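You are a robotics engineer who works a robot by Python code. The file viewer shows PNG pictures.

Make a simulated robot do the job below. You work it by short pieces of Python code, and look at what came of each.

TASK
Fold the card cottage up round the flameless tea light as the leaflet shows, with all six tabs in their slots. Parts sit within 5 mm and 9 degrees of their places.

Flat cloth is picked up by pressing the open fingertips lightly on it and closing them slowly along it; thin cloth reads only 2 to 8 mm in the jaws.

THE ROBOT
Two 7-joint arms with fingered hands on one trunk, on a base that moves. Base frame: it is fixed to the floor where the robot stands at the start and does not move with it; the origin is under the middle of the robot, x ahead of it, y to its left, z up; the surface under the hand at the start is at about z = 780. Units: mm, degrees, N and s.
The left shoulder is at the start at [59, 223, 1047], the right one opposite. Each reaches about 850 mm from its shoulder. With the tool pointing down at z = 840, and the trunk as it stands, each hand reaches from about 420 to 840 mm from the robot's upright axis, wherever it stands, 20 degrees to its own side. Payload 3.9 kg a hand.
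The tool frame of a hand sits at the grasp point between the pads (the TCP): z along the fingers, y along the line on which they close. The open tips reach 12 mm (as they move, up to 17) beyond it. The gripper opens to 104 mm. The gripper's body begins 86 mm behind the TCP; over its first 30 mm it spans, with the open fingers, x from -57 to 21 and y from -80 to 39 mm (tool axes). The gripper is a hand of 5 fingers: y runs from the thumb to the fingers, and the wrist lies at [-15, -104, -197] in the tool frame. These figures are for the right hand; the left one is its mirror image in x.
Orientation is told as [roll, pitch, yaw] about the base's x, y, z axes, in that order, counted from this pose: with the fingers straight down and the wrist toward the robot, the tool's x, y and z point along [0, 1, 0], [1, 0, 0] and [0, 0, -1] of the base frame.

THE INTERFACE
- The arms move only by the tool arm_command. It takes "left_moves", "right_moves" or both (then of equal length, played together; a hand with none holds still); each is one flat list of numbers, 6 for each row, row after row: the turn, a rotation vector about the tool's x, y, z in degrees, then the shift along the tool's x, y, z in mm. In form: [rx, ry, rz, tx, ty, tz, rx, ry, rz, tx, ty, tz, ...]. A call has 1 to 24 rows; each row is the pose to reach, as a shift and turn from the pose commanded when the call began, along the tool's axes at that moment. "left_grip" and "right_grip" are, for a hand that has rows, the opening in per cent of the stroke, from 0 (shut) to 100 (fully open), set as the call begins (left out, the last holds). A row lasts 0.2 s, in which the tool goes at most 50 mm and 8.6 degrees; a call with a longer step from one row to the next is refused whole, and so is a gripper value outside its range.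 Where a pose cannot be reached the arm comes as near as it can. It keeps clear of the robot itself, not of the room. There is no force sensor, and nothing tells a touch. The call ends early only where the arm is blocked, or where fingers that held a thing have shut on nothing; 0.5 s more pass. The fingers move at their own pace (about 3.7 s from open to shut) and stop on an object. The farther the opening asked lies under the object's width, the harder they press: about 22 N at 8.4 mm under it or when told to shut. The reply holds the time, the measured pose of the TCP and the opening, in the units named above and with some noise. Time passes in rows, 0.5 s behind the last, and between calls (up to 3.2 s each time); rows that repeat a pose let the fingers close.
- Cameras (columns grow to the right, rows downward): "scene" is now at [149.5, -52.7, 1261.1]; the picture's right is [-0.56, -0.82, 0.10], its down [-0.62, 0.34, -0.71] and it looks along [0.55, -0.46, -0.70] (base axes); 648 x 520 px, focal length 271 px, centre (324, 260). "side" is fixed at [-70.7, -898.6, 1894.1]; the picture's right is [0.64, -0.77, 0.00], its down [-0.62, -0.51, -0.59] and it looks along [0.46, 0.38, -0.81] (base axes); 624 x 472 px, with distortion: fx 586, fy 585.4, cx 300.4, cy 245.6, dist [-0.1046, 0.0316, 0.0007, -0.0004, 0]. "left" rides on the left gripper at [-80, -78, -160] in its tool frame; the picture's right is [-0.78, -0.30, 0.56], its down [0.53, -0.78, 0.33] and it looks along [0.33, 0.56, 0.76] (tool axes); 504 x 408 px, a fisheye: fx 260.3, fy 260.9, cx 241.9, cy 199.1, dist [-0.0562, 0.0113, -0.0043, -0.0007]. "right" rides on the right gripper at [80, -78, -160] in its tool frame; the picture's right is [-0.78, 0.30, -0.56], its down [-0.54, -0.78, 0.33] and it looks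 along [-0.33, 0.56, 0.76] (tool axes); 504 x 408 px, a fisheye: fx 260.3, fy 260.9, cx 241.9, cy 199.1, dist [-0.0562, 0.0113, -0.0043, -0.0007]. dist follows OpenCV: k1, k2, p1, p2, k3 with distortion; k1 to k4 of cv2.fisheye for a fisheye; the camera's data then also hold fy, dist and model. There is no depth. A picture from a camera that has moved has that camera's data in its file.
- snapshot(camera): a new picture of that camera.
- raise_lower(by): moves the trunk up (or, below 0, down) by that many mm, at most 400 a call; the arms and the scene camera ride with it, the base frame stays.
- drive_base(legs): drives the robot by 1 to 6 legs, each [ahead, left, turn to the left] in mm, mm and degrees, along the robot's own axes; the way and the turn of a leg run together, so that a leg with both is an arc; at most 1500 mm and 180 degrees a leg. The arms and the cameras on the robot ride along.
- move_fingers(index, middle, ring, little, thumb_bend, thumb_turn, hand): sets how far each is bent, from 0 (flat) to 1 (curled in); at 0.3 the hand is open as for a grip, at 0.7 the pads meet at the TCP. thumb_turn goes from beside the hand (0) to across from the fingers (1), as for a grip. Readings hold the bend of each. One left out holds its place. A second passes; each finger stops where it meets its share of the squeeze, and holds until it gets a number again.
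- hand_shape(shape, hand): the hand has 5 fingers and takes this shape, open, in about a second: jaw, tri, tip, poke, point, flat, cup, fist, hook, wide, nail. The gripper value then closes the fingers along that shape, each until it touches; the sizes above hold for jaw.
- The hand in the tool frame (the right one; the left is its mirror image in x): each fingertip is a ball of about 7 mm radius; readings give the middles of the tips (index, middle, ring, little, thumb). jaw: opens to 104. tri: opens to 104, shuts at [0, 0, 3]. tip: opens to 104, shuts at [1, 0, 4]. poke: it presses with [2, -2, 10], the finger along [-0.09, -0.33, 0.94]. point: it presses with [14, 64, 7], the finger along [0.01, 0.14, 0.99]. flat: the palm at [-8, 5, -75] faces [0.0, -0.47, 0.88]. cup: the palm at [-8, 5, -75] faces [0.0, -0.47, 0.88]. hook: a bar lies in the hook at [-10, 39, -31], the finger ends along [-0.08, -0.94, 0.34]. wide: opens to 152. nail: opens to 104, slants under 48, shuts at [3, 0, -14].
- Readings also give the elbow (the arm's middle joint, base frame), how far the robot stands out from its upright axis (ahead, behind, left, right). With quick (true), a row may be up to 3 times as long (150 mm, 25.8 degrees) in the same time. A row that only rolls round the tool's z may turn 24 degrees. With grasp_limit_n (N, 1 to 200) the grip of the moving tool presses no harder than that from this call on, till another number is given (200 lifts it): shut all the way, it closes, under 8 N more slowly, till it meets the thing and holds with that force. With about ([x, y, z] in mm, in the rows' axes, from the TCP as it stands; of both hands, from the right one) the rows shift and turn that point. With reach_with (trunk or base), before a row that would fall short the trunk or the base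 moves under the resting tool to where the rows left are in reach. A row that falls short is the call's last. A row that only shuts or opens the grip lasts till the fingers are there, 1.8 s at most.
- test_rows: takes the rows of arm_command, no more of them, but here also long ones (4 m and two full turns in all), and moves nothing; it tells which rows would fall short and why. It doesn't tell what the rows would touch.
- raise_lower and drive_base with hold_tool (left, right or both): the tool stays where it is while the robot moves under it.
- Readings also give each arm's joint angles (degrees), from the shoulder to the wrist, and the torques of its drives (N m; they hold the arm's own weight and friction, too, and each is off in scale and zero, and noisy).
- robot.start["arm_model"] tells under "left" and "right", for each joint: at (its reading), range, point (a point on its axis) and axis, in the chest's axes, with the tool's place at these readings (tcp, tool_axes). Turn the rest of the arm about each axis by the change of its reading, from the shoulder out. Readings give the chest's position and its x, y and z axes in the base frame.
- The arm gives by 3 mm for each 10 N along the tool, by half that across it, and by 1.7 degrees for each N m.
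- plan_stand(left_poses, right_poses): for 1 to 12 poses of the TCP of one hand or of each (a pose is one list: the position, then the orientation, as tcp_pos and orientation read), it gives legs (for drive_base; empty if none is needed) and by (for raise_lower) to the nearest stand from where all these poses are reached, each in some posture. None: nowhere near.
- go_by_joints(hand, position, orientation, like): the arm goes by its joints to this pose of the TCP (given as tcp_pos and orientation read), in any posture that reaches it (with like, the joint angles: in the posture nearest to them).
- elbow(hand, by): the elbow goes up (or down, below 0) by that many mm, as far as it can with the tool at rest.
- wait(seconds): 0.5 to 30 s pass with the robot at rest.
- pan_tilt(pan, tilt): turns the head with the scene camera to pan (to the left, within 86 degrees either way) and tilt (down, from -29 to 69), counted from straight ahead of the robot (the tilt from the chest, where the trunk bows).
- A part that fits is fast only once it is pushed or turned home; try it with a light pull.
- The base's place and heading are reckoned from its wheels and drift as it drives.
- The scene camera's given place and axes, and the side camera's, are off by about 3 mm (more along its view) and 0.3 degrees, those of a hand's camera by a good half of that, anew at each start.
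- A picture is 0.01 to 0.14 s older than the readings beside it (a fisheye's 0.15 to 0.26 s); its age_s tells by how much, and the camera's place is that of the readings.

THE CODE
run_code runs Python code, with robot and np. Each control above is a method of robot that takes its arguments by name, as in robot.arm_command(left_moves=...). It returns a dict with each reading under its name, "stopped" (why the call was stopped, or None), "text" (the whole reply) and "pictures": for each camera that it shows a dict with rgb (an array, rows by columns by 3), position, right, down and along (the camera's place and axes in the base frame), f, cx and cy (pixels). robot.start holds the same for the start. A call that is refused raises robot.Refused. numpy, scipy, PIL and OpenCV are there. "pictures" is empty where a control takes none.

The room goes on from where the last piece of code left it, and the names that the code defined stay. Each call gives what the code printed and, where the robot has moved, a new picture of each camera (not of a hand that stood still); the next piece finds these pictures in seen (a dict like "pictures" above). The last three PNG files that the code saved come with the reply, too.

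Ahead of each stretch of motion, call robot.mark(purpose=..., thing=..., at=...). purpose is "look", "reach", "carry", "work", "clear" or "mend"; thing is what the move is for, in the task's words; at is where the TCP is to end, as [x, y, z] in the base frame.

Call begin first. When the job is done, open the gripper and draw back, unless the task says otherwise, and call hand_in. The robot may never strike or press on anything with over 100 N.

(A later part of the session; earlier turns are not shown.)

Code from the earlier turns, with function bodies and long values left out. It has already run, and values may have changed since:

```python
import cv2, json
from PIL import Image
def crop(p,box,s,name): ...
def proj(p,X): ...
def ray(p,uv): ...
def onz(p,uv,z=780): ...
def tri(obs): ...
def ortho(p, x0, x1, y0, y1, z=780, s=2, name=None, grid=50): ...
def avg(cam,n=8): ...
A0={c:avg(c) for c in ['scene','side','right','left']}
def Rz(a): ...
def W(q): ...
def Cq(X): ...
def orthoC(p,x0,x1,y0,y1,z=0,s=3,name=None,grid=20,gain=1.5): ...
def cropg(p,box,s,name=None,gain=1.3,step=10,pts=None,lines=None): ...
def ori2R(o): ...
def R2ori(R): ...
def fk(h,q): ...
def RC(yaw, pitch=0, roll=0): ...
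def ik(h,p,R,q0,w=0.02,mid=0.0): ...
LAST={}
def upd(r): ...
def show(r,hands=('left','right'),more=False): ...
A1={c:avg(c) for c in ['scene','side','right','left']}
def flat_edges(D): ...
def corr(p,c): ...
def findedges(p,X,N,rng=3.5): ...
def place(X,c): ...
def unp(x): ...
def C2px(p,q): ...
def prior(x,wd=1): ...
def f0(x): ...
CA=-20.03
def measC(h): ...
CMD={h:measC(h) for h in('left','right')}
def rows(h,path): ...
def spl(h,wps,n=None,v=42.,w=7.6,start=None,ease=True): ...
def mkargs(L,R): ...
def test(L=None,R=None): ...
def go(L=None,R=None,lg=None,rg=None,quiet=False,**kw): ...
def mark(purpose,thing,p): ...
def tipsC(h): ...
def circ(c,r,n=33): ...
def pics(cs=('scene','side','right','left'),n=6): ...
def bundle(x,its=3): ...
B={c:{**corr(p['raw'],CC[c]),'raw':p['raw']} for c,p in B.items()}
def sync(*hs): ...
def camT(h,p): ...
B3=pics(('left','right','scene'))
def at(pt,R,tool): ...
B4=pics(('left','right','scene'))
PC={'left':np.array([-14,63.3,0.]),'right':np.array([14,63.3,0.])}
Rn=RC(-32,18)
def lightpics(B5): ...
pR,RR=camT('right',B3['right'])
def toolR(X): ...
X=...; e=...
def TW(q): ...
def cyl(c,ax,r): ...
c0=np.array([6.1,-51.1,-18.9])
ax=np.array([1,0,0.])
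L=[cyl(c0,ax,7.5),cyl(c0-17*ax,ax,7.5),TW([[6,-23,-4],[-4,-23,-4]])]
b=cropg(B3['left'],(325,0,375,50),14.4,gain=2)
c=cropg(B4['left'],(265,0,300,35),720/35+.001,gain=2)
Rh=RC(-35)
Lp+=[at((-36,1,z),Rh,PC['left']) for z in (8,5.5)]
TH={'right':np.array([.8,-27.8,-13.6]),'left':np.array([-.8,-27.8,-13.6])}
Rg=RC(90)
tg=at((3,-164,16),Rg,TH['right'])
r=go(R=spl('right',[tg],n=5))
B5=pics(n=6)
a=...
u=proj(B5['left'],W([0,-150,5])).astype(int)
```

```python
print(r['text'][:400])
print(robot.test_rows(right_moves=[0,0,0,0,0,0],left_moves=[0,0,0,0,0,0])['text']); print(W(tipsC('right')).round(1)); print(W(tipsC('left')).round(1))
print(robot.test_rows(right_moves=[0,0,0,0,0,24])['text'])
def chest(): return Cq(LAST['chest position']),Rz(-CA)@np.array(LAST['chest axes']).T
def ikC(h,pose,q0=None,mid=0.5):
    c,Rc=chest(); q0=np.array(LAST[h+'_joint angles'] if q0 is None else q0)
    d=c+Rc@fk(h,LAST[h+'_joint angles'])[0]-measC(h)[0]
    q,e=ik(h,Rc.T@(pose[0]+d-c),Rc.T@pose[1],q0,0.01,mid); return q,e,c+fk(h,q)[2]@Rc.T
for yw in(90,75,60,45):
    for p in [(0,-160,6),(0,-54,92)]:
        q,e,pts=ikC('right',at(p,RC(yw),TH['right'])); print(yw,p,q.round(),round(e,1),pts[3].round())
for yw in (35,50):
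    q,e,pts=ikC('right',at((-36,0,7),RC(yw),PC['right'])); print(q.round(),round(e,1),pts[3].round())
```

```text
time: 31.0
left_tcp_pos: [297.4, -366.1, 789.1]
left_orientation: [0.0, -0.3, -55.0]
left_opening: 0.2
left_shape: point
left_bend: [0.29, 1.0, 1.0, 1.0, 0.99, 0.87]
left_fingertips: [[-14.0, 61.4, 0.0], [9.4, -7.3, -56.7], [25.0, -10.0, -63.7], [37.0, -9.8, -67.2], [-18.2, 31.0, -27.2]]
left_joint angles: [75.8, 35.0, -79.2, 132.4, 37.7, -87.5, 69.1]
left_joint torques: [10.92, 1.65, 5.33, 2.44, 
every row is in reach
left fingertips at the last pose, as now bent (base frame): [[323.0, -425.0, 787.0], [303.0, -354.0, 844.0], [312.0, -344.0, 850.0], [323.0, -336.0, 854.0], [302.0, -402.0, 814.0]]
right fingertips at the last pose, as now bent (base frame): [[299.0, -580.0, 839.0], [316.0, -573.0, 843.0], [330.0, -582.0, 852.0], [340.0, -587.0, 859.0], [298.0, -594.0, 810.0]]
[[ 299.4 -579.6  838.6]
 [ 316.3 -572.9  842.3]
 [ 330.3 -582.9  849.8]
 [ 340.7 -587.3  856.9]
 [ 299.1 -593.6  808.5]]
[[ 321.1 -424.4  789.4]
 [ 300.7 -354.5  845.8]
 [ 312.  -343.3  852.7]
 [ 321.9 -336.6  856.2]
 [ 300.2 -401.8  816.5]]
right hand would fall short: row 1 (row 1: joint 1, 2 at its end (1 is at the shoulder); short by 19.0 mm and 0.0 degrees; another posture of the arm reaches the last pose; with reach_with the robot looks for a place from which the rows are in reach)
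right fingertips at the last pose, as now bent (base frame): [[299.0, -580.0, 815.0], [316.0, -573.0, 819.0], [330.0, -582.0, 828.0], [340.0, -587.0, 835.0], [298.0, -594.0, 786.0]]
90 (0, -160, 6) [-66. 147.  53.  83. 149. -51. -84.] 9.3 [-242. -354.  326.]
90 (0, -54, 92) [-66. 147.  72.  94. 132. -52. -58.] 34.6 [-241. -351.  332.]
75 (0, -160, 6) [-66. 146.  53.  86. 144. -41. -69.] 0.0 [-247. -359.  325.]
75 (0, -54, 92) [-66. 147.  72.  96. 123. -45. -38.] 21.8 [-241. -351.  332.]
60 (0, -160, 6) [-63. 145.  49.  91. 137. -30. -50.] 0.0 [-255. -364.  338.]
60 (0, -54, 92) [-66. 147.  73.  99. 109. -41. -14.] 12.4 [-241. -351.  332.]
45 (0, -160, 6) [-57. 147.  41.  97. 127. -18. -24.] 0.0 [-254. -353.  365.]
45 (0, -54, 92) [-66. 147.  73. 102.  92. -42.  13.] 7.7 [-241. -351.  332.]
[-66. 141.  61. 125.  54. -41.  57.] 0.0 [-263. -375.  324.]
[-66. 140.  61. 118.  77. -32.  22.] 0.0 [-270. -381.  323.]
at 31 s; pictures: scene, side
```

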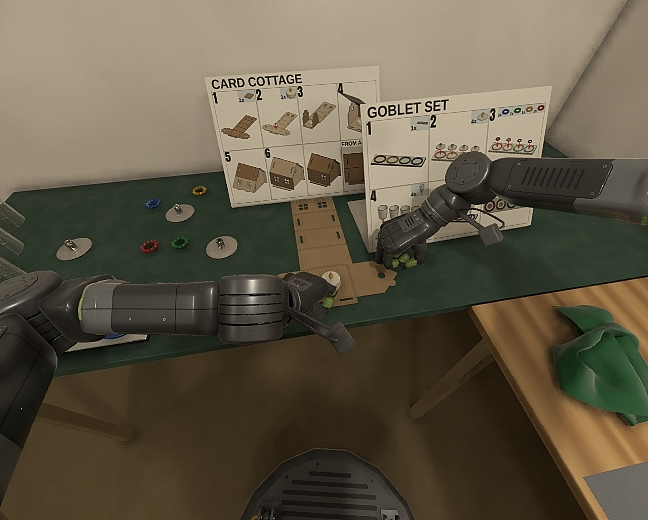

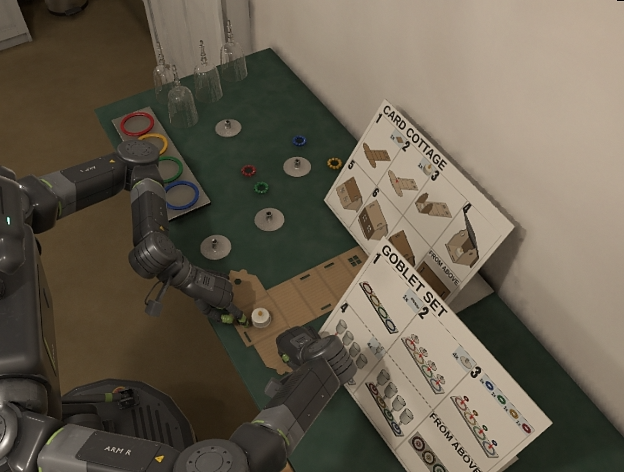

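```python
import re
def cmdpos(h):
    # commanded position from test_rows (rounded to 1 mm), dithered
    R=CMD[h][1]; est=[]
    for k in range(4):
        d=np.ones(3)*k/4; dt=R.T@(Rz(-CA)@d)
        t=robot.test_rows(**{h+'_moves':[0,0,0]+[float(v) for v in dt]})['text']
        T=np.array(json.loads(t[t.index('[[',t.index(h+' fingertips')):].split(']]')[0]+']]'))
        est.append((Cq(T-d)-np.array(LAST[h+'_fingertips'])@R.T).mean(0))
    return np.mean(est,0)
for h in('left','right'): print(h,cmdpos(h).round(1),CMD[h][0].round(1),measC(h)[0].round(1))
c,Rc=chest()
for s_,e_ in [((0,-140,70),(3,-136,60)),((-50,-200,90),(3,-136,60)),((-100,-250,110),(3,-136,50))]:
    qa,ea,_=ikC('right',(np.array(s_),RC(90)),mid=0.1)
    for like in ([80,36,-68,82,102,-79,-63],[95,33,-90,82,120,-70,-65]):
        qb,eb,_=ikC('right',(np.array(e_),RC(90)),like,mid=0.02); print(s_,qa.round(),round(ea,1),qb.round())
        for t in np.linspace(0,1,7):
            p,R,pts=fk('right',qa+(qb-qa)*t); print('   ',(c+Rc@p).round(),R2ori(Rc@R).round(),(c+Rc@pts[3]).round())
```

```text
left [-79.1  48.4   7. ] [-79.8  48.8   5.5] [-80.2  47.9   9.1]
right [  -0.4 -137.5   16.4] [   3.8 -136.2    2.4] [   0.2 -137.4   14.9]
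(0, -140, 70) [-61. 146.  58.  82. 148. -60. -79.] 0.0 [ 84.  35. -66.  81. 107. -84. -60.]
    [  -0. -137.   72.] [-0. -0. 90.] [-253. -357.  352.]
    [ -38. -365.  144.] [-8. 10. 67.] [-374. -414.  401.]
    [-137. -493.  144.] [-8.  7. 48.] [-486. -446.  365.]
    [-181. -499.   69.] [ 0. -2. 41.] [-529. -456.  271.]
    [-133. -408.    4.] [  8. -11.  48.] [-482. -448.  179.]
    [ -50. -266.    8.] [  7. -13.  67.] [-371. -418.  148.]
    [   3. -133.   62.] [-0. -0. 90.] [-252. -362.  200.]
(0, -140, 70) [-61. 146.  58.  82. 148. -60. -79.] 0.0 [ 98.  38. -88.  81. 121. -72. -65.]
    [  -0. -137.   72.] [-0. -0. 90.] [-253. -357.  352.]
    [ -38. -372.  146.] [-8. 10. 65.] [-378. -412.  408.]
    [-137. -498.  143.] [-8.  4. 45.] [-492. -443.  371.]
    [-171. -493.   63.] [ 1. -7. 39.] [-531. -456.  277.]
    [-111. -386.    5.] [  9. -16.  47.] [-475. -452.  193.]
    [ -36. -240.   16.] [  7. -16.  68.] [-360. -426.  182.]
    [   3. -133.   62.] [-0.  0. 90.] [-253. -372.  259.]
(-50, -200, 90) [-55. 133.  55.  90. 146. -64. -80.] 0.0 [ 84.  35. -66.  81. 107. -84. -60.]
    [ -50. -197.   92.] [ 0. -0. 90.] [-312. -401.  361.]
    [ -92. -372.  132.] [-5.  6. 69.] [-424. -437.  378.]
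    [-160. -460.  113.] [-4.  2. 53.] [-509. -454.  326.]
    [-174. -451.   49.] [ 2. -7. 48.] [-526. -455.  237.]
    [-120. -365.    4.] [  8. -14.  54.] [-467. -443.  162.]
    [ -47. -243.   14.] [  6. -13.  71.] [-360. -413.  145.]
    [   3. -133.   62.] [-0. -0. 90.] [-252. -362.  200.]
(-50, -200, 90) [-55. 133.  55.  90. 146. -64. -80.] 0.0 [ 98.  38. -88.  81. 121. -72. -65.]
    [ -50. -197.   92.] [ 0. -0. 90.] [-312. -401.  361.]
    [ -92. -375.  132.] [-5.  5. 67.] [-427. -436.  383.]
    [-156. -459.  110.] [-4. -2. 51.] [-512. -452.  331.]
    [-160. -438.   45.] [  3. -12.  46.] [-524. -456.  243.]
    [-100. -339.    8.] [  9. -19.  54.] [-457. -447.  178.]
    [ -35. -216.   23.] [  6. -17.  72.] [-349. -421.  180.]
    [   3. -133.   62.] [-0.  0. 90.] [-253. -372.  259.]
(-100, -250, 110) [-49. 122.  54.  96. 142. -71. -81.] 0.0 [ 83.  35. -66.  81. 106. -83. -61.]
    [-100. -247.  112.] [ 0. -0. 90.] [-374. -431.  356.]
    [-139. -376.  124.] [-3.  3. 70.] [-468. -451.  346.]
    [-179. -432.   91.] [-1. -3. 57.] [-524. -456.  286.]
    [-170. -411.   34.] [  4. -10.  54.] [-520. -451.  205.]
    [-113. -331.    1.] [  7. -15.  60.] [-454. -436.  146.]
    [ -46. -225.   11.] [  6. -13.  74.] [-352. -407.  140.]
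    [   3. -133.   52.] [-0.  0. 90.] [-253. -362.  196.]
(-100, -250, 110) [-49. 122.  54.  96. 142. -71. -81.] 0.0 [ 97.  38. -89.  81. 121. -72. -66.]
    [-100. -247.  112.] [ 0. -0. 90.] [-374. -431.  356.]
    [-137. -374.  123.] [-3.  1. 69.] [-469. -450.  350.]
    [-172. -424.   87.] [-1. -6. 56.] [-525. -456.  290.]
    [-154. -391.   32.] [  5. -15.  52.] [-514. -453.  212.]
    [ -94. -300.    7.] [  8. -21.  60.] [-441. -441.  164.]
    [ -36. -197.   20.] [  5. -17.  76.] [-339. -416.  177.]
    [   3. -133.   52.] [-0.  0. 90.] [-253. -372.  255.]
at 31 s; pictures: scene, side
```

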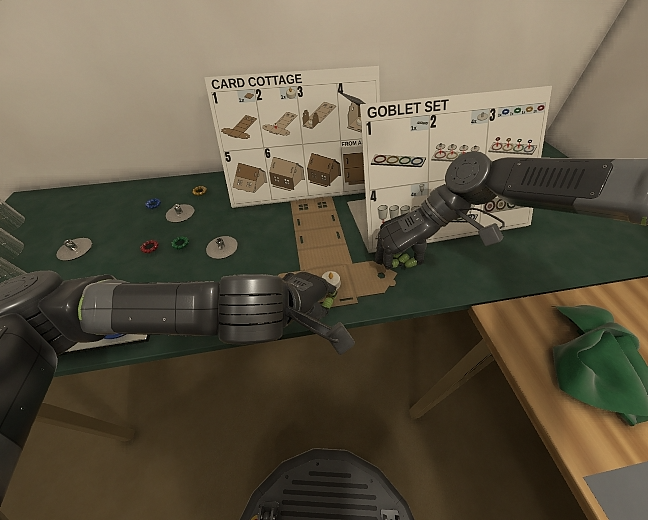

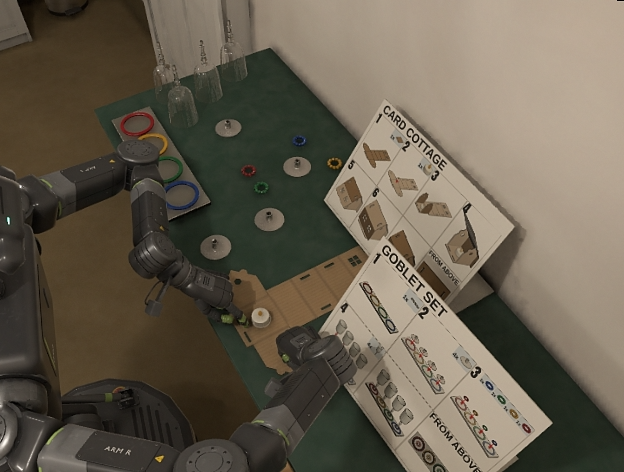

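```python
CMD['right']=(cmdpos('right'),RC(90)); CMD['left']=(cmdpos('left'),CMD['left'][1])
qa,ea,_=ikC('right',(np.array([-25,-165,75.]),RC(88)),mid=0.1)
qm=np.array([22,84,-3,112,125,-62,-58.]); qb,eb,_=ikC('right',(np.array([0,-140,72.]),RC(90)),[92,35,-82,82,115,-74,-63],mid=.02)
for q1,q2 in((qa,qm),(qm,qb)):
    print(q1.round(),q2.round())
    for t in np.linspace(0,1,7):
        p,R,pts=fk('right',q1+(q2-q1)*t); print('   ',(c+Rc@p).round(),R2ori(Rc@R).round(),(c+Rc@pts[3]).round())
```

```text
[-57. 140.  56.  88. 147. -59. -77.] [ 22.  84.  -3. 112. 125. -62. -58.]
    [ -25. -162.   77.] [ 0. -0. 88.] [-282. -380.  358.]
    [ -44. -250.  113.] [-4.  5. 79.] [-345. -408.  388.]
    [ -76. -315.  139.] [-7.  6. 70.] [-411. -428.  394.]
    [-111. -352.  148.] [-8.  3. 62.] [-468. -442.  375.]
    [-135. -360.  143.] [-9. -2. 58.] [-510. -451.  338.]
    [-144. -341.  134.] [-8. -8. 57.] [-529. -456.  289.]
    [-138. -299.  130.] [ -8. -15.  60.] [-522. -456.  238.]
[ 22.  84.  -3. 112. 125. -62. -58.] [ 94.  38. -80.  82. 117. -77. -62.]
    [-138. -299.  130.] [ -8. -15.  60.] [-522. -456.  238.]
    [-118. -290.  107.] [ -5. -19.  60.] [-496. -453.  201.]
    [ -93. -263.   88.] [ -2. -21.  63.] [-456. -447.  176.]
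    [ -66. -226.   75.] [  0. -21.  69.] [-405. -436.  167.]
    [ -41. -186.   69.] [  1. -17.  76.] [-351. -421.  176.]
    [ -20. -154.   68.] [  0. -10.  84.] [-299. -400.  203.]
    [  -0. -137.   74.] [-0.  0. 90.] [-256. -374.  245.]
at 31 s; pictures: scene, side
```

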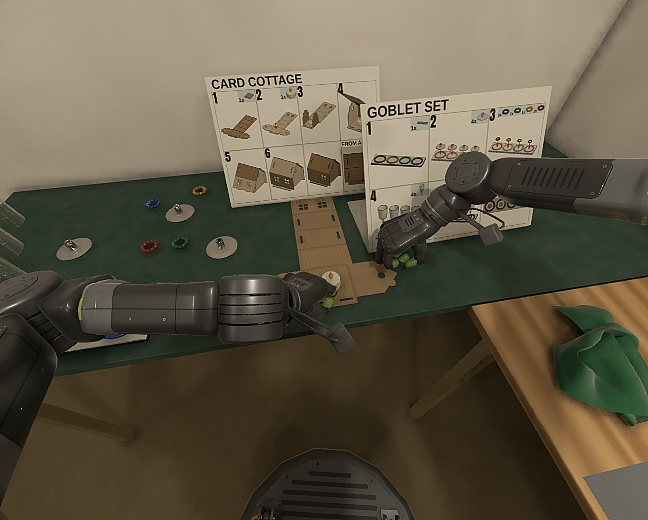

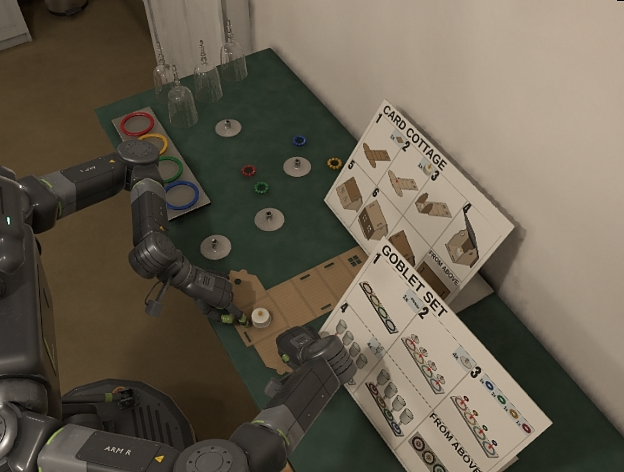

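```python
mark('mend','right gable',[0,-140,72])
r=go(R=spl('right',[((-25,-165,75),RC(88))],n=3),quiet=True)
def gj(h,p,R,like):
    r=robot.go_by_joints(hand=h,position=[float(v) for v in W(p)],orientation=[float(v) for v in R2ori(Rz(CA)@R)],like=[float(v) for v in like]); show(r); CMD[h]=(np.array(p,float),R); return r
p,R,_=fk('right',qm)
r=gj('right',c+Rc@p,Rc@R,qm)
qn=np.array(r['right_joint angles']); zs=[(c+Rc@fk('right',qn+(qb-qn)*t)[0]).round() for t in np.linspace(0,1,7)]; print(zs)
if not r['stopped'] and min(z[2] for z in zs)>40: r=gj('right',[0,-140,72],RC(90),qb)
```

```text
right err [-0.   2.7 -1. ] [-0.  -0.3  0. ]
t 35.5 stopped None
left C [-80.   46.7   8.1] [  0.1  -0.3 -35. ] open 0.0 point [0.28, 1.0, 1.0, 1.0, 0.99, 0.87] 
  q [75.6, 35.0, -79.1, 132.1, 37.8, -87.3, 68.7] elbow [-93. 412. 158.] 
  tips [[-14.3, 63.3, 0.0], [9.4, -7.3, -56.7], [25.0, -10.0, -63.7], [37.0, -9.8, -67.2], [-18.2, 31.0, -27.2]] 
  tq [11.04, 1.61, 5.74, 2.59, -0.43, 0.19, 0.04]
right C [-138.8 -299.3  129.7] [ -8.3 -15.   59.9] open 17.4 fingers [0.92, 0.93, 0.95, 0.96, 0.41, 1.0] 
  q [23.3, 82.0, -2.5, 112.3, 122.5, -63.8, -55.8] elbow [-519. -455.  231.] 
  tips [[5.2, -14.6, -43.7], [-8.4, -2.5, -47.4], [-25.0, -7.2, -54.8], [-36.3, -7.8, -61.9], [0.8, -27.8, -13.6]] 
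  tq [7.17, 11.3, 6.47, 1.14, 0.63, 0.65, -0.09]
[array([-137., -297.,  131.]), array([-116., -286.,  109.]), array([ -91., -259.,   90.]), array([ -64., -222.,   78.]), array([ -40., -183.,   71.]), array([ -20., -152.,   70.]), array([  -0., -137.,   74.])]
t 39.2 stopped None
left C [-80.2  47.7   7.4] [  0.1  -0.3 -35. ] open 0.0 point [0.29, 1.0, 1.0, 1.0, 0.99, 0.87] 
  q [75.7, 35.0, -79.0, 132.4, 37.8, -87.6, 68.9] elbow [-93. 413. 154.] 
  tips [[-13.7, 61.0, -0.6], [9.4, -7.3, -56.7], [25.0, -10.0, -63.7], [37.0, -9.8, -67.2], [-18.2, 31.0, -27.2]] 
  tq [11.35, 1.6, 6.16, 3.39, -0.5, 0.29, 0.06]
right C [   0.3 -140.8   72.7] [-0.  -0.1 90.1] open 17.4 fingers [0.92, 0.93, 0.95, 0.96, 0.41, 1.0] 
  q [93.9, 38.3, -79.8, 81.4, 116.9, -77.4, -62.5] elbow [-258. -376.  242.] 
  tips [[5.2, -14.6, -43.7], [-8.4, -2.5, -47.4], [-25.0, -7.2, -54.8], [-36.3, -7.8, -61.9], [0.8, -27.8, -13.6]] 
  tq [15.86, -0.52, 6.53, 0.94, 0.53, 0.3, -0.03]
at 39 s; pictures: scene, right, side
```

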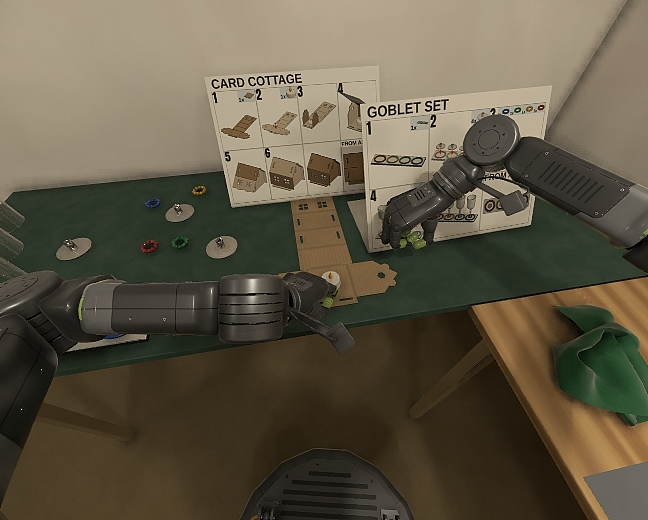

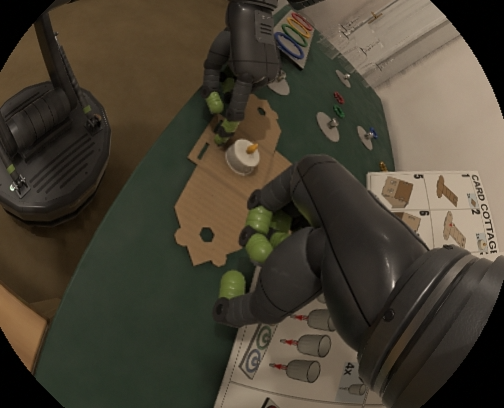

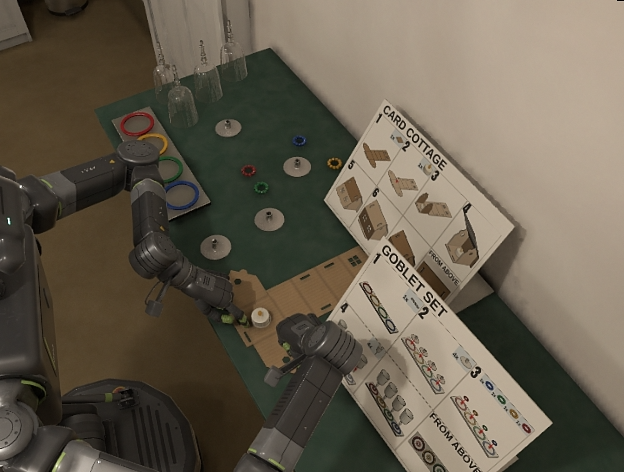

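```python
print(cmdpos('right').round(1),cmdpos('left').round(1))
tg=at((2,-160,7.3),Rg,TH['right']); print(tg[0])
mark('reach','right gable',tg[0])
Rp=spl('right',[(tg[0]+[0,-1,7],Rg)],n=4)+[(tg[0]+[0,0,2.5],Rg),tg]
r=go([(CMD['left'][0]+[0,0,-2],CMD['left'][1])],Rp); print(tipsC('right').round(1))
def look(h='right',ctr=(0,-150,5),box=(170,170,330,340),w=50):
    global B5
    B5=pics(n=5); o='left' if h=='right' else 'right'
    for k in('left','right'):
        a,R=camT(k,B5[k]); print(k,'cam',a.round(1),R2ori(R).round(2),'meas',measC(k)[0].round(1),'cmd',CMD[k][0].round(1))
    cropg(B5[h],box,5,'b.png',pts=W(tipsC(h)))
    u=proj(B5[o],W(ctr)).astype(int); cropg(B5[o],(u[0]-w,u[1]-w+5,u[0]+w,u[1]+w-10),450/w,'c.png',gain=1.8,pts=W(tipsC(h)))
look()
```

```text
[   0.  -140.5   72. ] [-79.1  48.3   6.8]
[   2.8 -132.2   -6.3]
left err [-1.3 -1.1  2.2] [-0.5 -0.6 -0.2]
right err [-0.6  0.6  0.7] [0.1 0.  0.1]
t 40.9 stopped None
left C [-80.4  47.3   7.2] [ -0.1  -0.8 -35.2] open 0.0 point [0.28, 1.0, 1.0, 1.0, 0.99, 0.87] 
  q [75.3, 35.2, -79.2, 132.5, 37.1, -87.1, 68.9] elbow [-94. 413. 156.] 
  tips [[-13.6, 63.3, 0.0], [9.4, -7.3, -56.7], [25.0, -10.0, -63.7], [37.0, -9.8, -67.2], [-18.2, 31.0, -27.2]] 
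  tq [10.22, 2.0, 4.64, 1.84, -0.19, 0.04, 0.07]
right C [   2.2 -131.6   -5.6] [-0.  -0.1 90.1] open 17.4 fingers [0.92, 0.93, 0.95, 0.96, 0.41, 1.0] 
  q [86.8, 36.6, -82.6, 79.5, 113.5, -70.7, -67.1] elbow [-258. -368.  208.] 
  tips [[5.2, -14.6, -43.7], [-8.4, -2.5, -47.4], [-25.0, -7.2, -54.8], [-36.3, -7.8, -61.9], [0.8, -27.8, -13.6]] 
  tq [16.08, 0.22, 6.29, 1.52, 0.5, 0.32, -0.07]
[[  -3.  -146.3   38.1]
 [  10.6 -134.2   41.8]
 [  27.2 -138.8   49.2]
 [  38.5 -139.4   56.3]
 [   1.5 -159.4    8. ]]
left cam [-79.9  48.7   6.7] [  0.08  -0.68 -35.22] meas [-80.4  47.3   7.2] cmd [-79.1  48.4   5. ]
right cam [   2.6 -131.3   -6.3] [ 0.06 -0.03 90.06] meas [   2.2 -131.6   -5.6] cmd [   2.8 -132.2   -6.3]
at 41 s; pictures: scene, right, side, b.png, c.png
```

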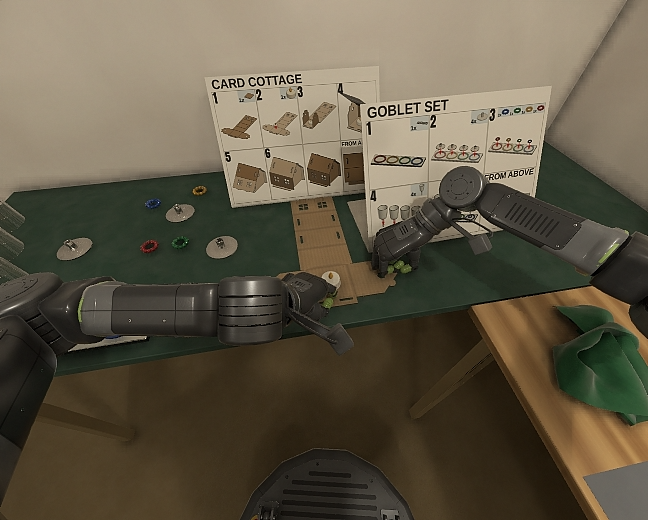

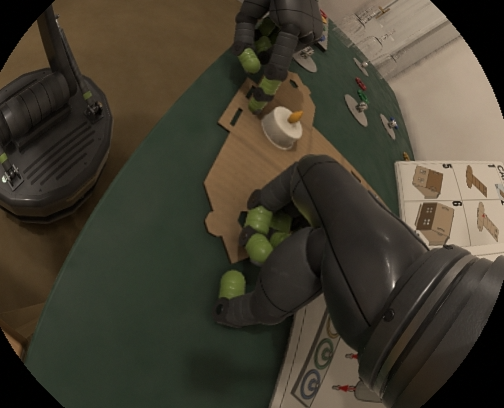

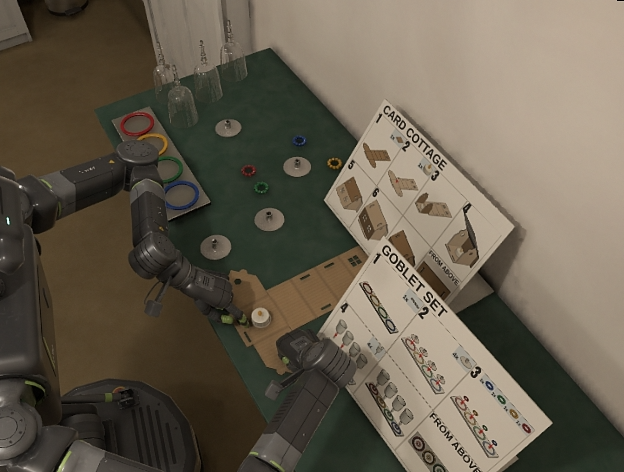

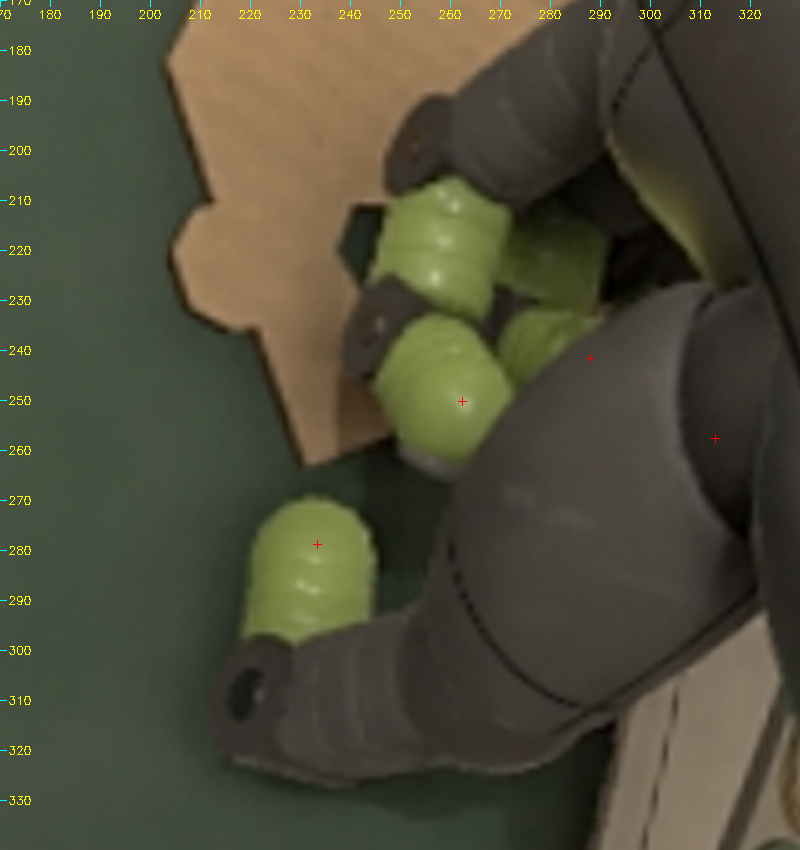

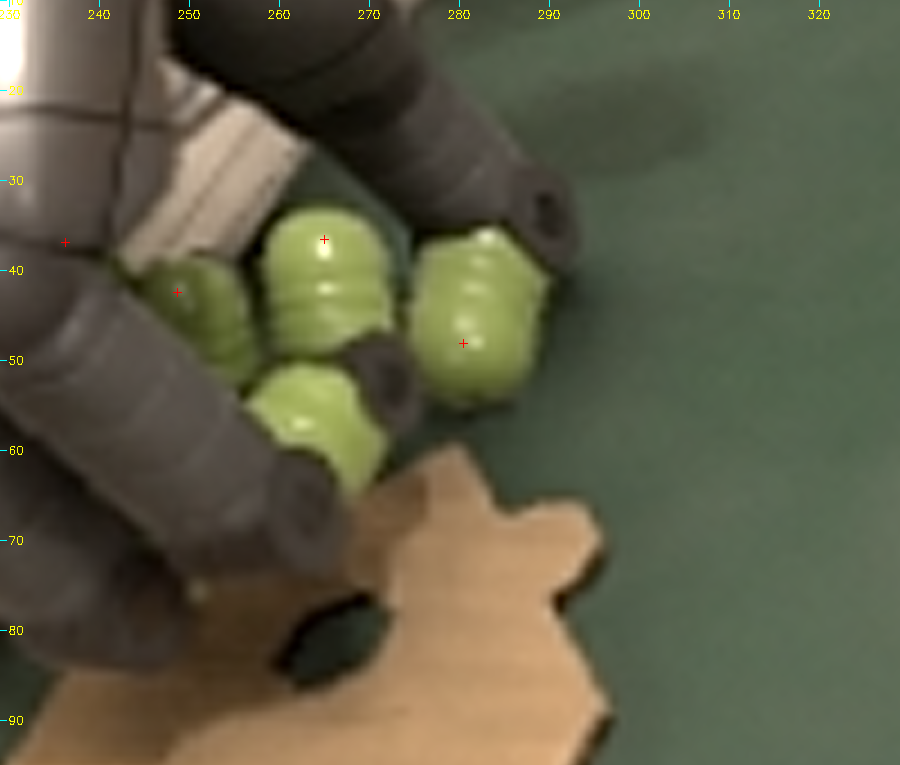

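```python
print(Cq(onz(B5['right'],(231.2,263.2),781.7)).round(1),Cq(onz(B5['left'],(279.8,58.7),781.7)).round(1),'nail if on table',Cq(onz(B5['left'],(281.8,56),780)).round(1))
p0=CMD['right'][0]
Rp=[(p0+d,Rg) for d in [(-.2,1.5,-1.5),(-.8,5,-1.7),(-1.3,8,-1.7),(-1.7,10,-1.7),(-1.9,11,-1.7)]]
mark('work','right gable',Rp[-1][0])
Bprev=B5
r=go(R=Rp); print(tipsC('right').round(1)); look(box=(185,215,275,335),w=30)
cropg(B5['right'],(185,195,275,305),8,'b.png')
```

```text
[  -0.8 -147.9    1.7] [  -0.1 -147.     1.7] nail if on table [   1.4 -153.6    0. ]
right err [ 1.  -1.1  0.8] [ 0.  -0.2  0. ]
t 42.5 stopped None
right C [   1.9 -122.3   -7.2] [-0.2  0.  90. ] open 17.9 fingers [0.92, 0.93, 0.95, 0.96, 0.4, 1.0] 
  q [86.7, 36.0, -82.6, 80.3, 112.8, -69.9, -65.6] elbow [-254. -366.  208.] 
  tips [[5.2, -14.6, -43.7], [-8.4, -2.5, -47.4], [-25.0, -7.2, -54.8], [-36.3, -7.8, -61.9], [1.0, -30.1, -13.6]] 
  tq [13.72, -0.89, 5.13, 2.21, 0.84, 0.3, -0.04]
[[  -3.4 -136.9   36.5]
 [  10.2 -124.8   40.2]
 [  26.7 -129.5   47.7]
 [  38.  -130.1   54.8]
 [   0.9 -152.4    6.4]]
left cam [-78.9  50.2   6.2] [  0.03  -0.76 -35.05] meas [-78.9  46.6   8.1] cmd [-79.1  48.4   5. ]
right cam [   1.5 -121.3   -6.2] [ 0.06 -0.02 90.05] meas [   1.9 -122.3   -7.2] cmd [   0.9 -121.2   -8. ]
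at 42 s; pictures: scene, right, side, c.png, b.png
```

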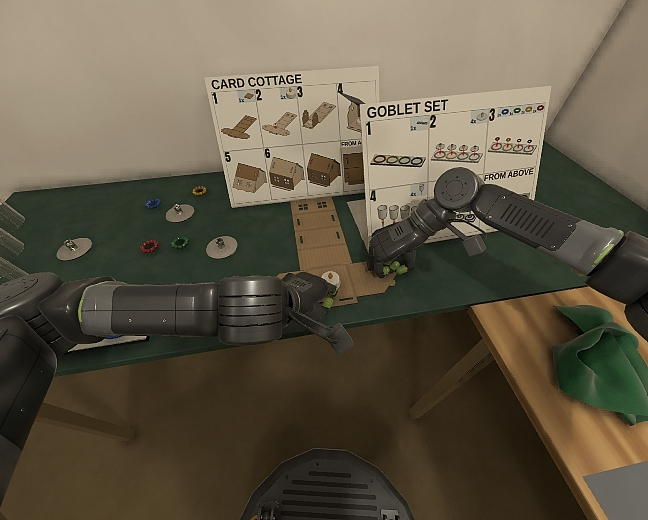

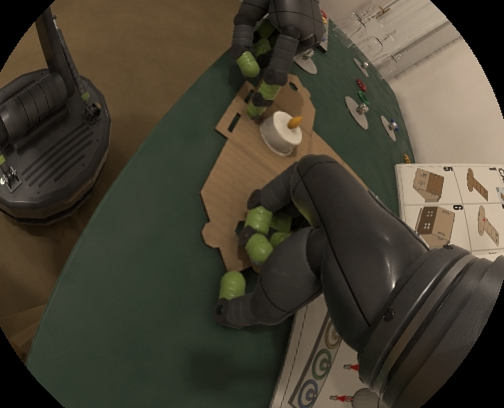

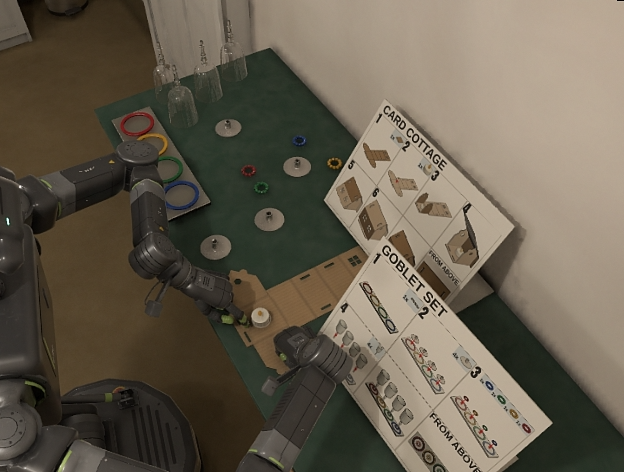

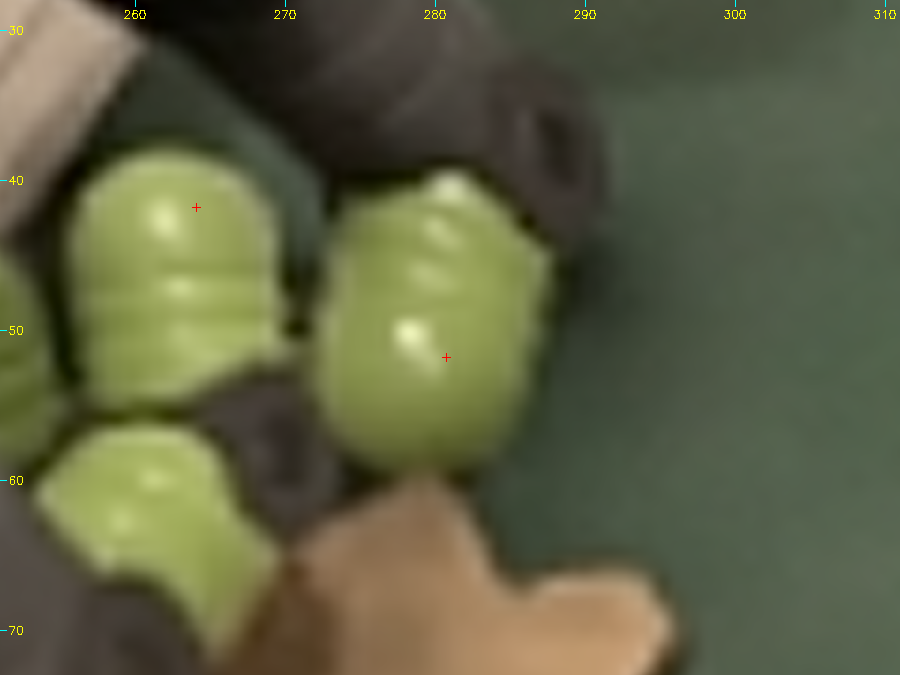

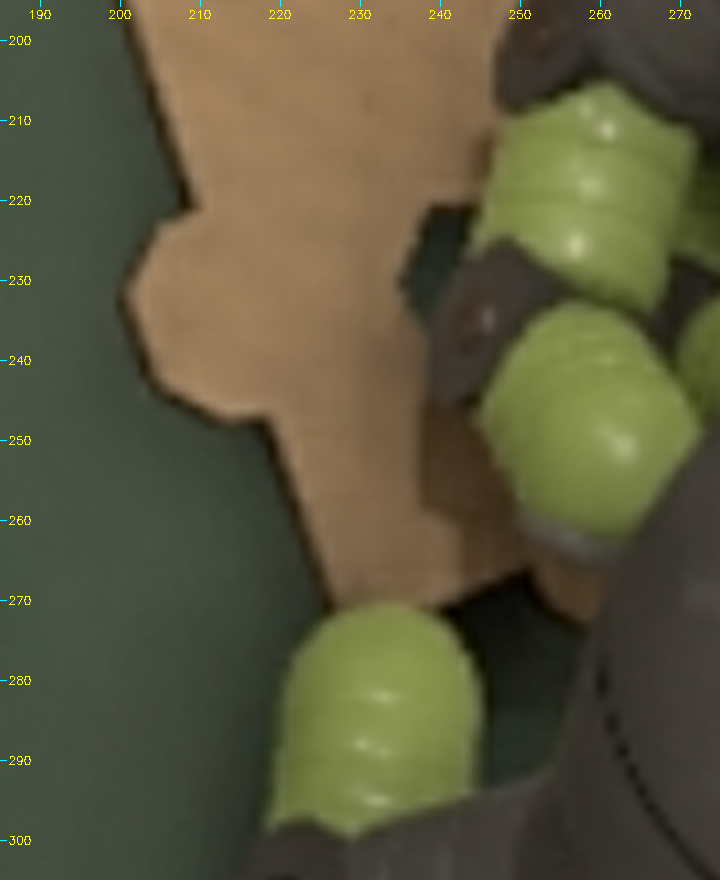

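```python
p1=CMD['right'][0]+[0,0,1.7]
def arc(th,ex=0): t=np.radians(th); return p1+np.array([-.24*ex,102-(102-ex)*np.cos(t),(102-ex)*np.sin(t)])
Rp=[(p1+[-.2,1,-1.7],Rg),(arc(1,1),Rg),(arc(3,1),Rg),(arc(6,1),Rg),(arc(9,1),Rg),(arc(12,1),Rg)]
mark('work','right gable',Rp[-1][0])
r=go(R=Rp); print(tipsC('right').round(1)); look(w=60,ctr=(0,-130,5))
cropg(B5['right'],(175,95,335,335),4,'b.png')
```

```text
right err [-1.   0.9 -0.2] [ 0.1 -0.1  0.1]
t 44.1 stopped None
right C [  -0.3 -117.1   14.5] [-0.1 -0.1 90.1] open 18.1 fingers [0.92, 0.93, 0.95, 0.96, 0.39, 1.0] 
  q [88.3, 36.1, -81.5, 81.6, 113.2, -71.5, -63.5] elbow [-251. -365.  215.] 
  tips [[5.2, -14.6, -43.7], [-8.4, -2.5, -47.4], [-25.0, -7.2, -54.8], [-36.3, -7.8, -61.9], [0.8, -31.1, -14.7]] 
  tq [16.75, -1.69, 6.8, 2.16, 1.13, 0.35, 0.11]
[[  -5.6 -131.8   58.2]
 [   8.  -119.7   61.9]
 [  24.6 -124.3   69.3]
 [  35.9 -124.9   76.4]
 [  -1.1 -148.2   29.1]]
left cam [-78.9  50.7   6.2] [  0.05  -0.73 -34.99] meas [-78.9  47.1   8. ] cmd [-79.1  48.4   5. ]
right cam [   2.1 -117.1   15. ] [ 0.11 -0.07 90.12] meas [  -0.3 -117.1   14.5] cmd [   0.7 -118.    14.7]
at 44 s; pictures: scene, right, left, side, c.png, b.png
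```

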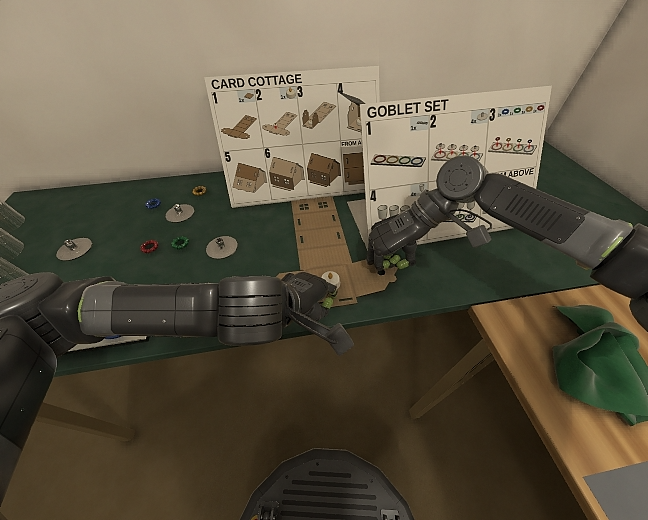

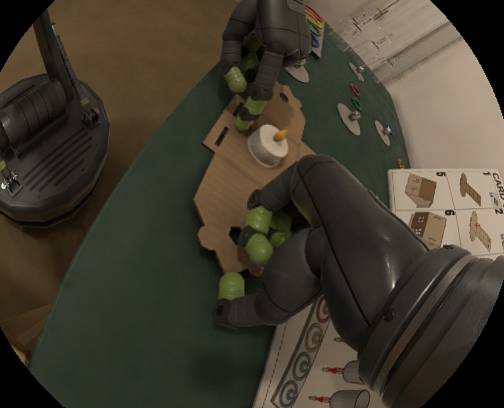

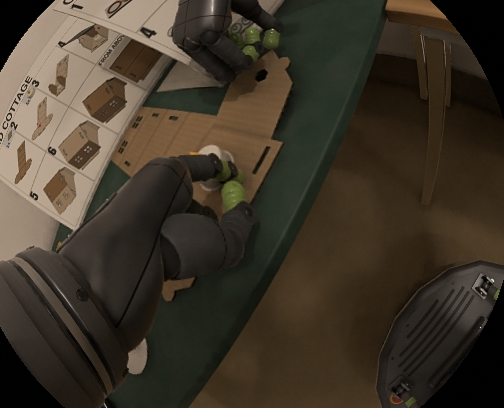

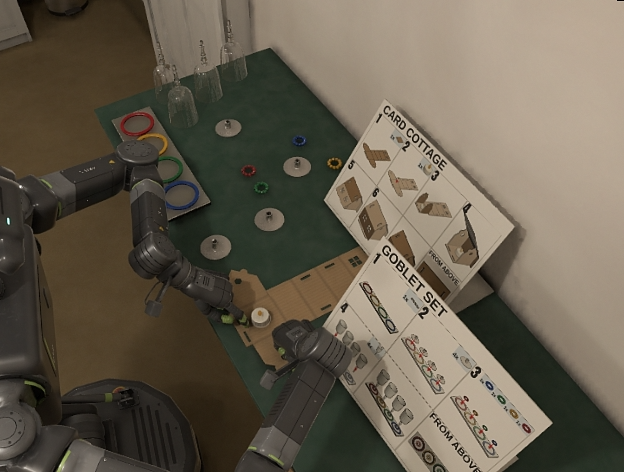

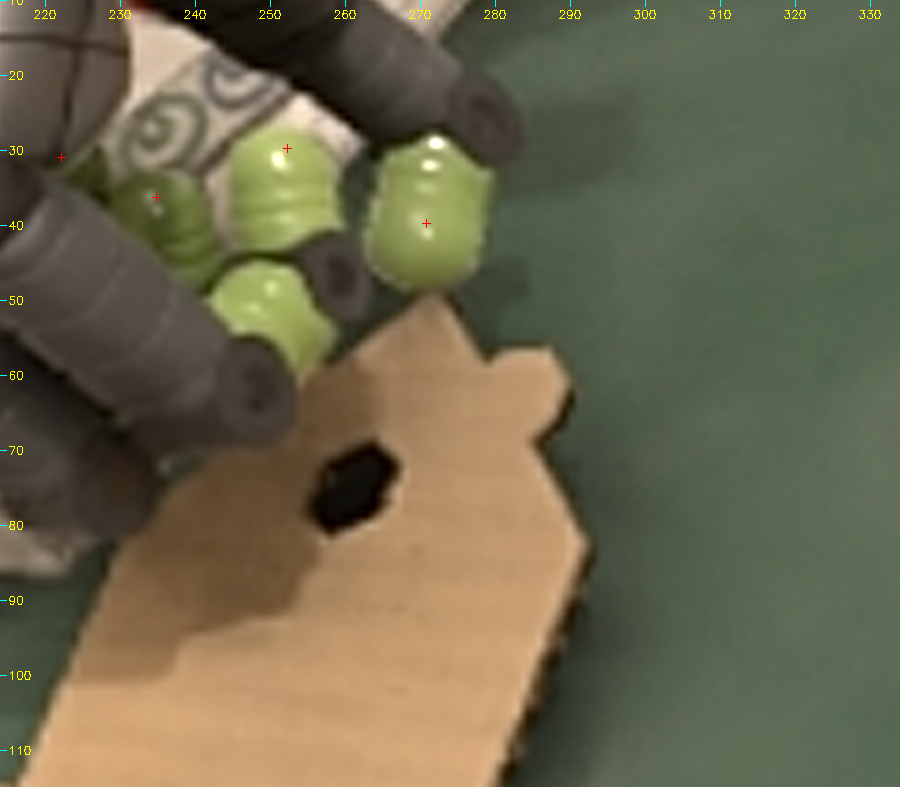

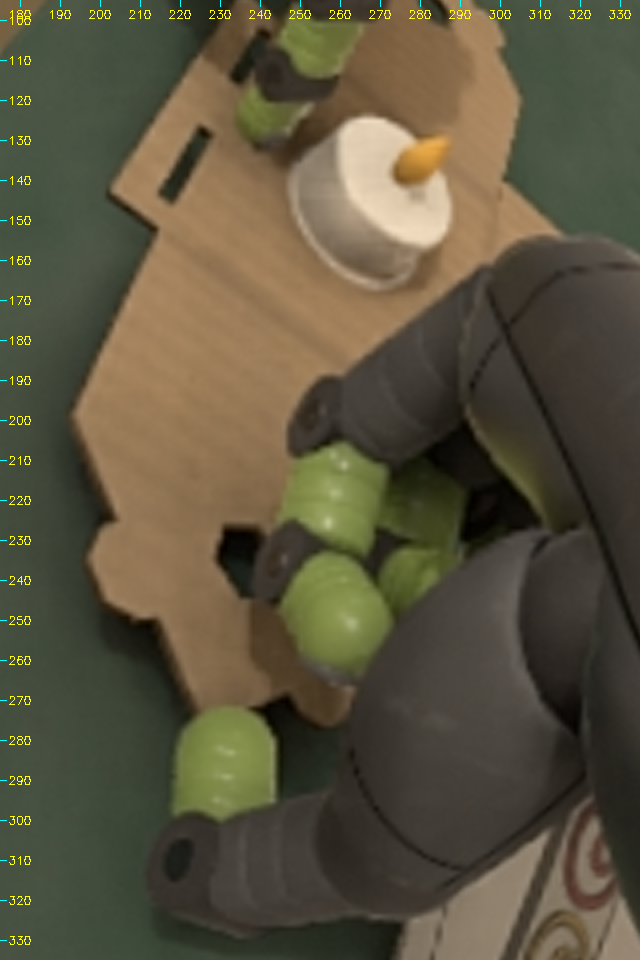

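```python
Rp=[(arc(t,e_),Rg) for t,e_ in [(16,.7),(22,.3),(29,0),(36,0),(43,0),(47,0)]]
Rp+=[(Rp[-1][0]+[0,-7,0],Rg),(Rp[-1][0]+[0,-13,-3],Rg)]
mark('work','right gable',Rp[-1][0])
r=go(R=Rp); print(tipsC('right').round(1)); look(w=70,ctr=(0,-100,35))
cropg(B5['right'],(145,95,305,335),4,'b.png')
orthoC(B['left'],-62,300,-70,155,z=2,s=4,name='a.png',grid=10,gain=1.3);
```

```text
right err [ 0.  -0.6 -1.6] [0.2 0.  0.1]
t 46.1 stopped None
right C [   0.9 -102.4   63.7] [-0.  -0.2 90.1] open 17.2 fingers [0.92, 0.93, 0.95, 0.96, 0.4, 1.0] 
  q [93.1, 34.9, -80.5, 83.0, 115.0, -74.1, -58.6] elbow [-246. -363.  241.] 
  tips [[5.2, -14.6, -43.7], [-8.4, -2.5, -47.4], [-25.0, -7.2, -54.8], [-36.3, -7.8, -61.9], [1.1, -30.8, -14.8]] 
  tq [16.99, 0.15, 6.78, 1.17, 0.53, 0.24, -0.05]
[[  -4.2 -117.1  107.3]
 [   9.3 -105.   111.1]
 [  25.9 -109.7  118.5]
 [  37.2 -110.3  125.6]
 [  -0.1 -133.2   78.4]]
left cam [-78.9  50.8   6.1] [  0.03  -0.72 -35.  ] meas [-80.   47.9   7.4] cmd [-79.1  48.4   5. ]
right cam [   1.5 -100.6   63.1] [ 0.18 -0.15 90.08] meas [   0.9 -102.4   63.7] cmd [   0.9 -101.8   65.3]
at 46 s; pictures: scene, right, left, side, c.png, b.png, a.png
```

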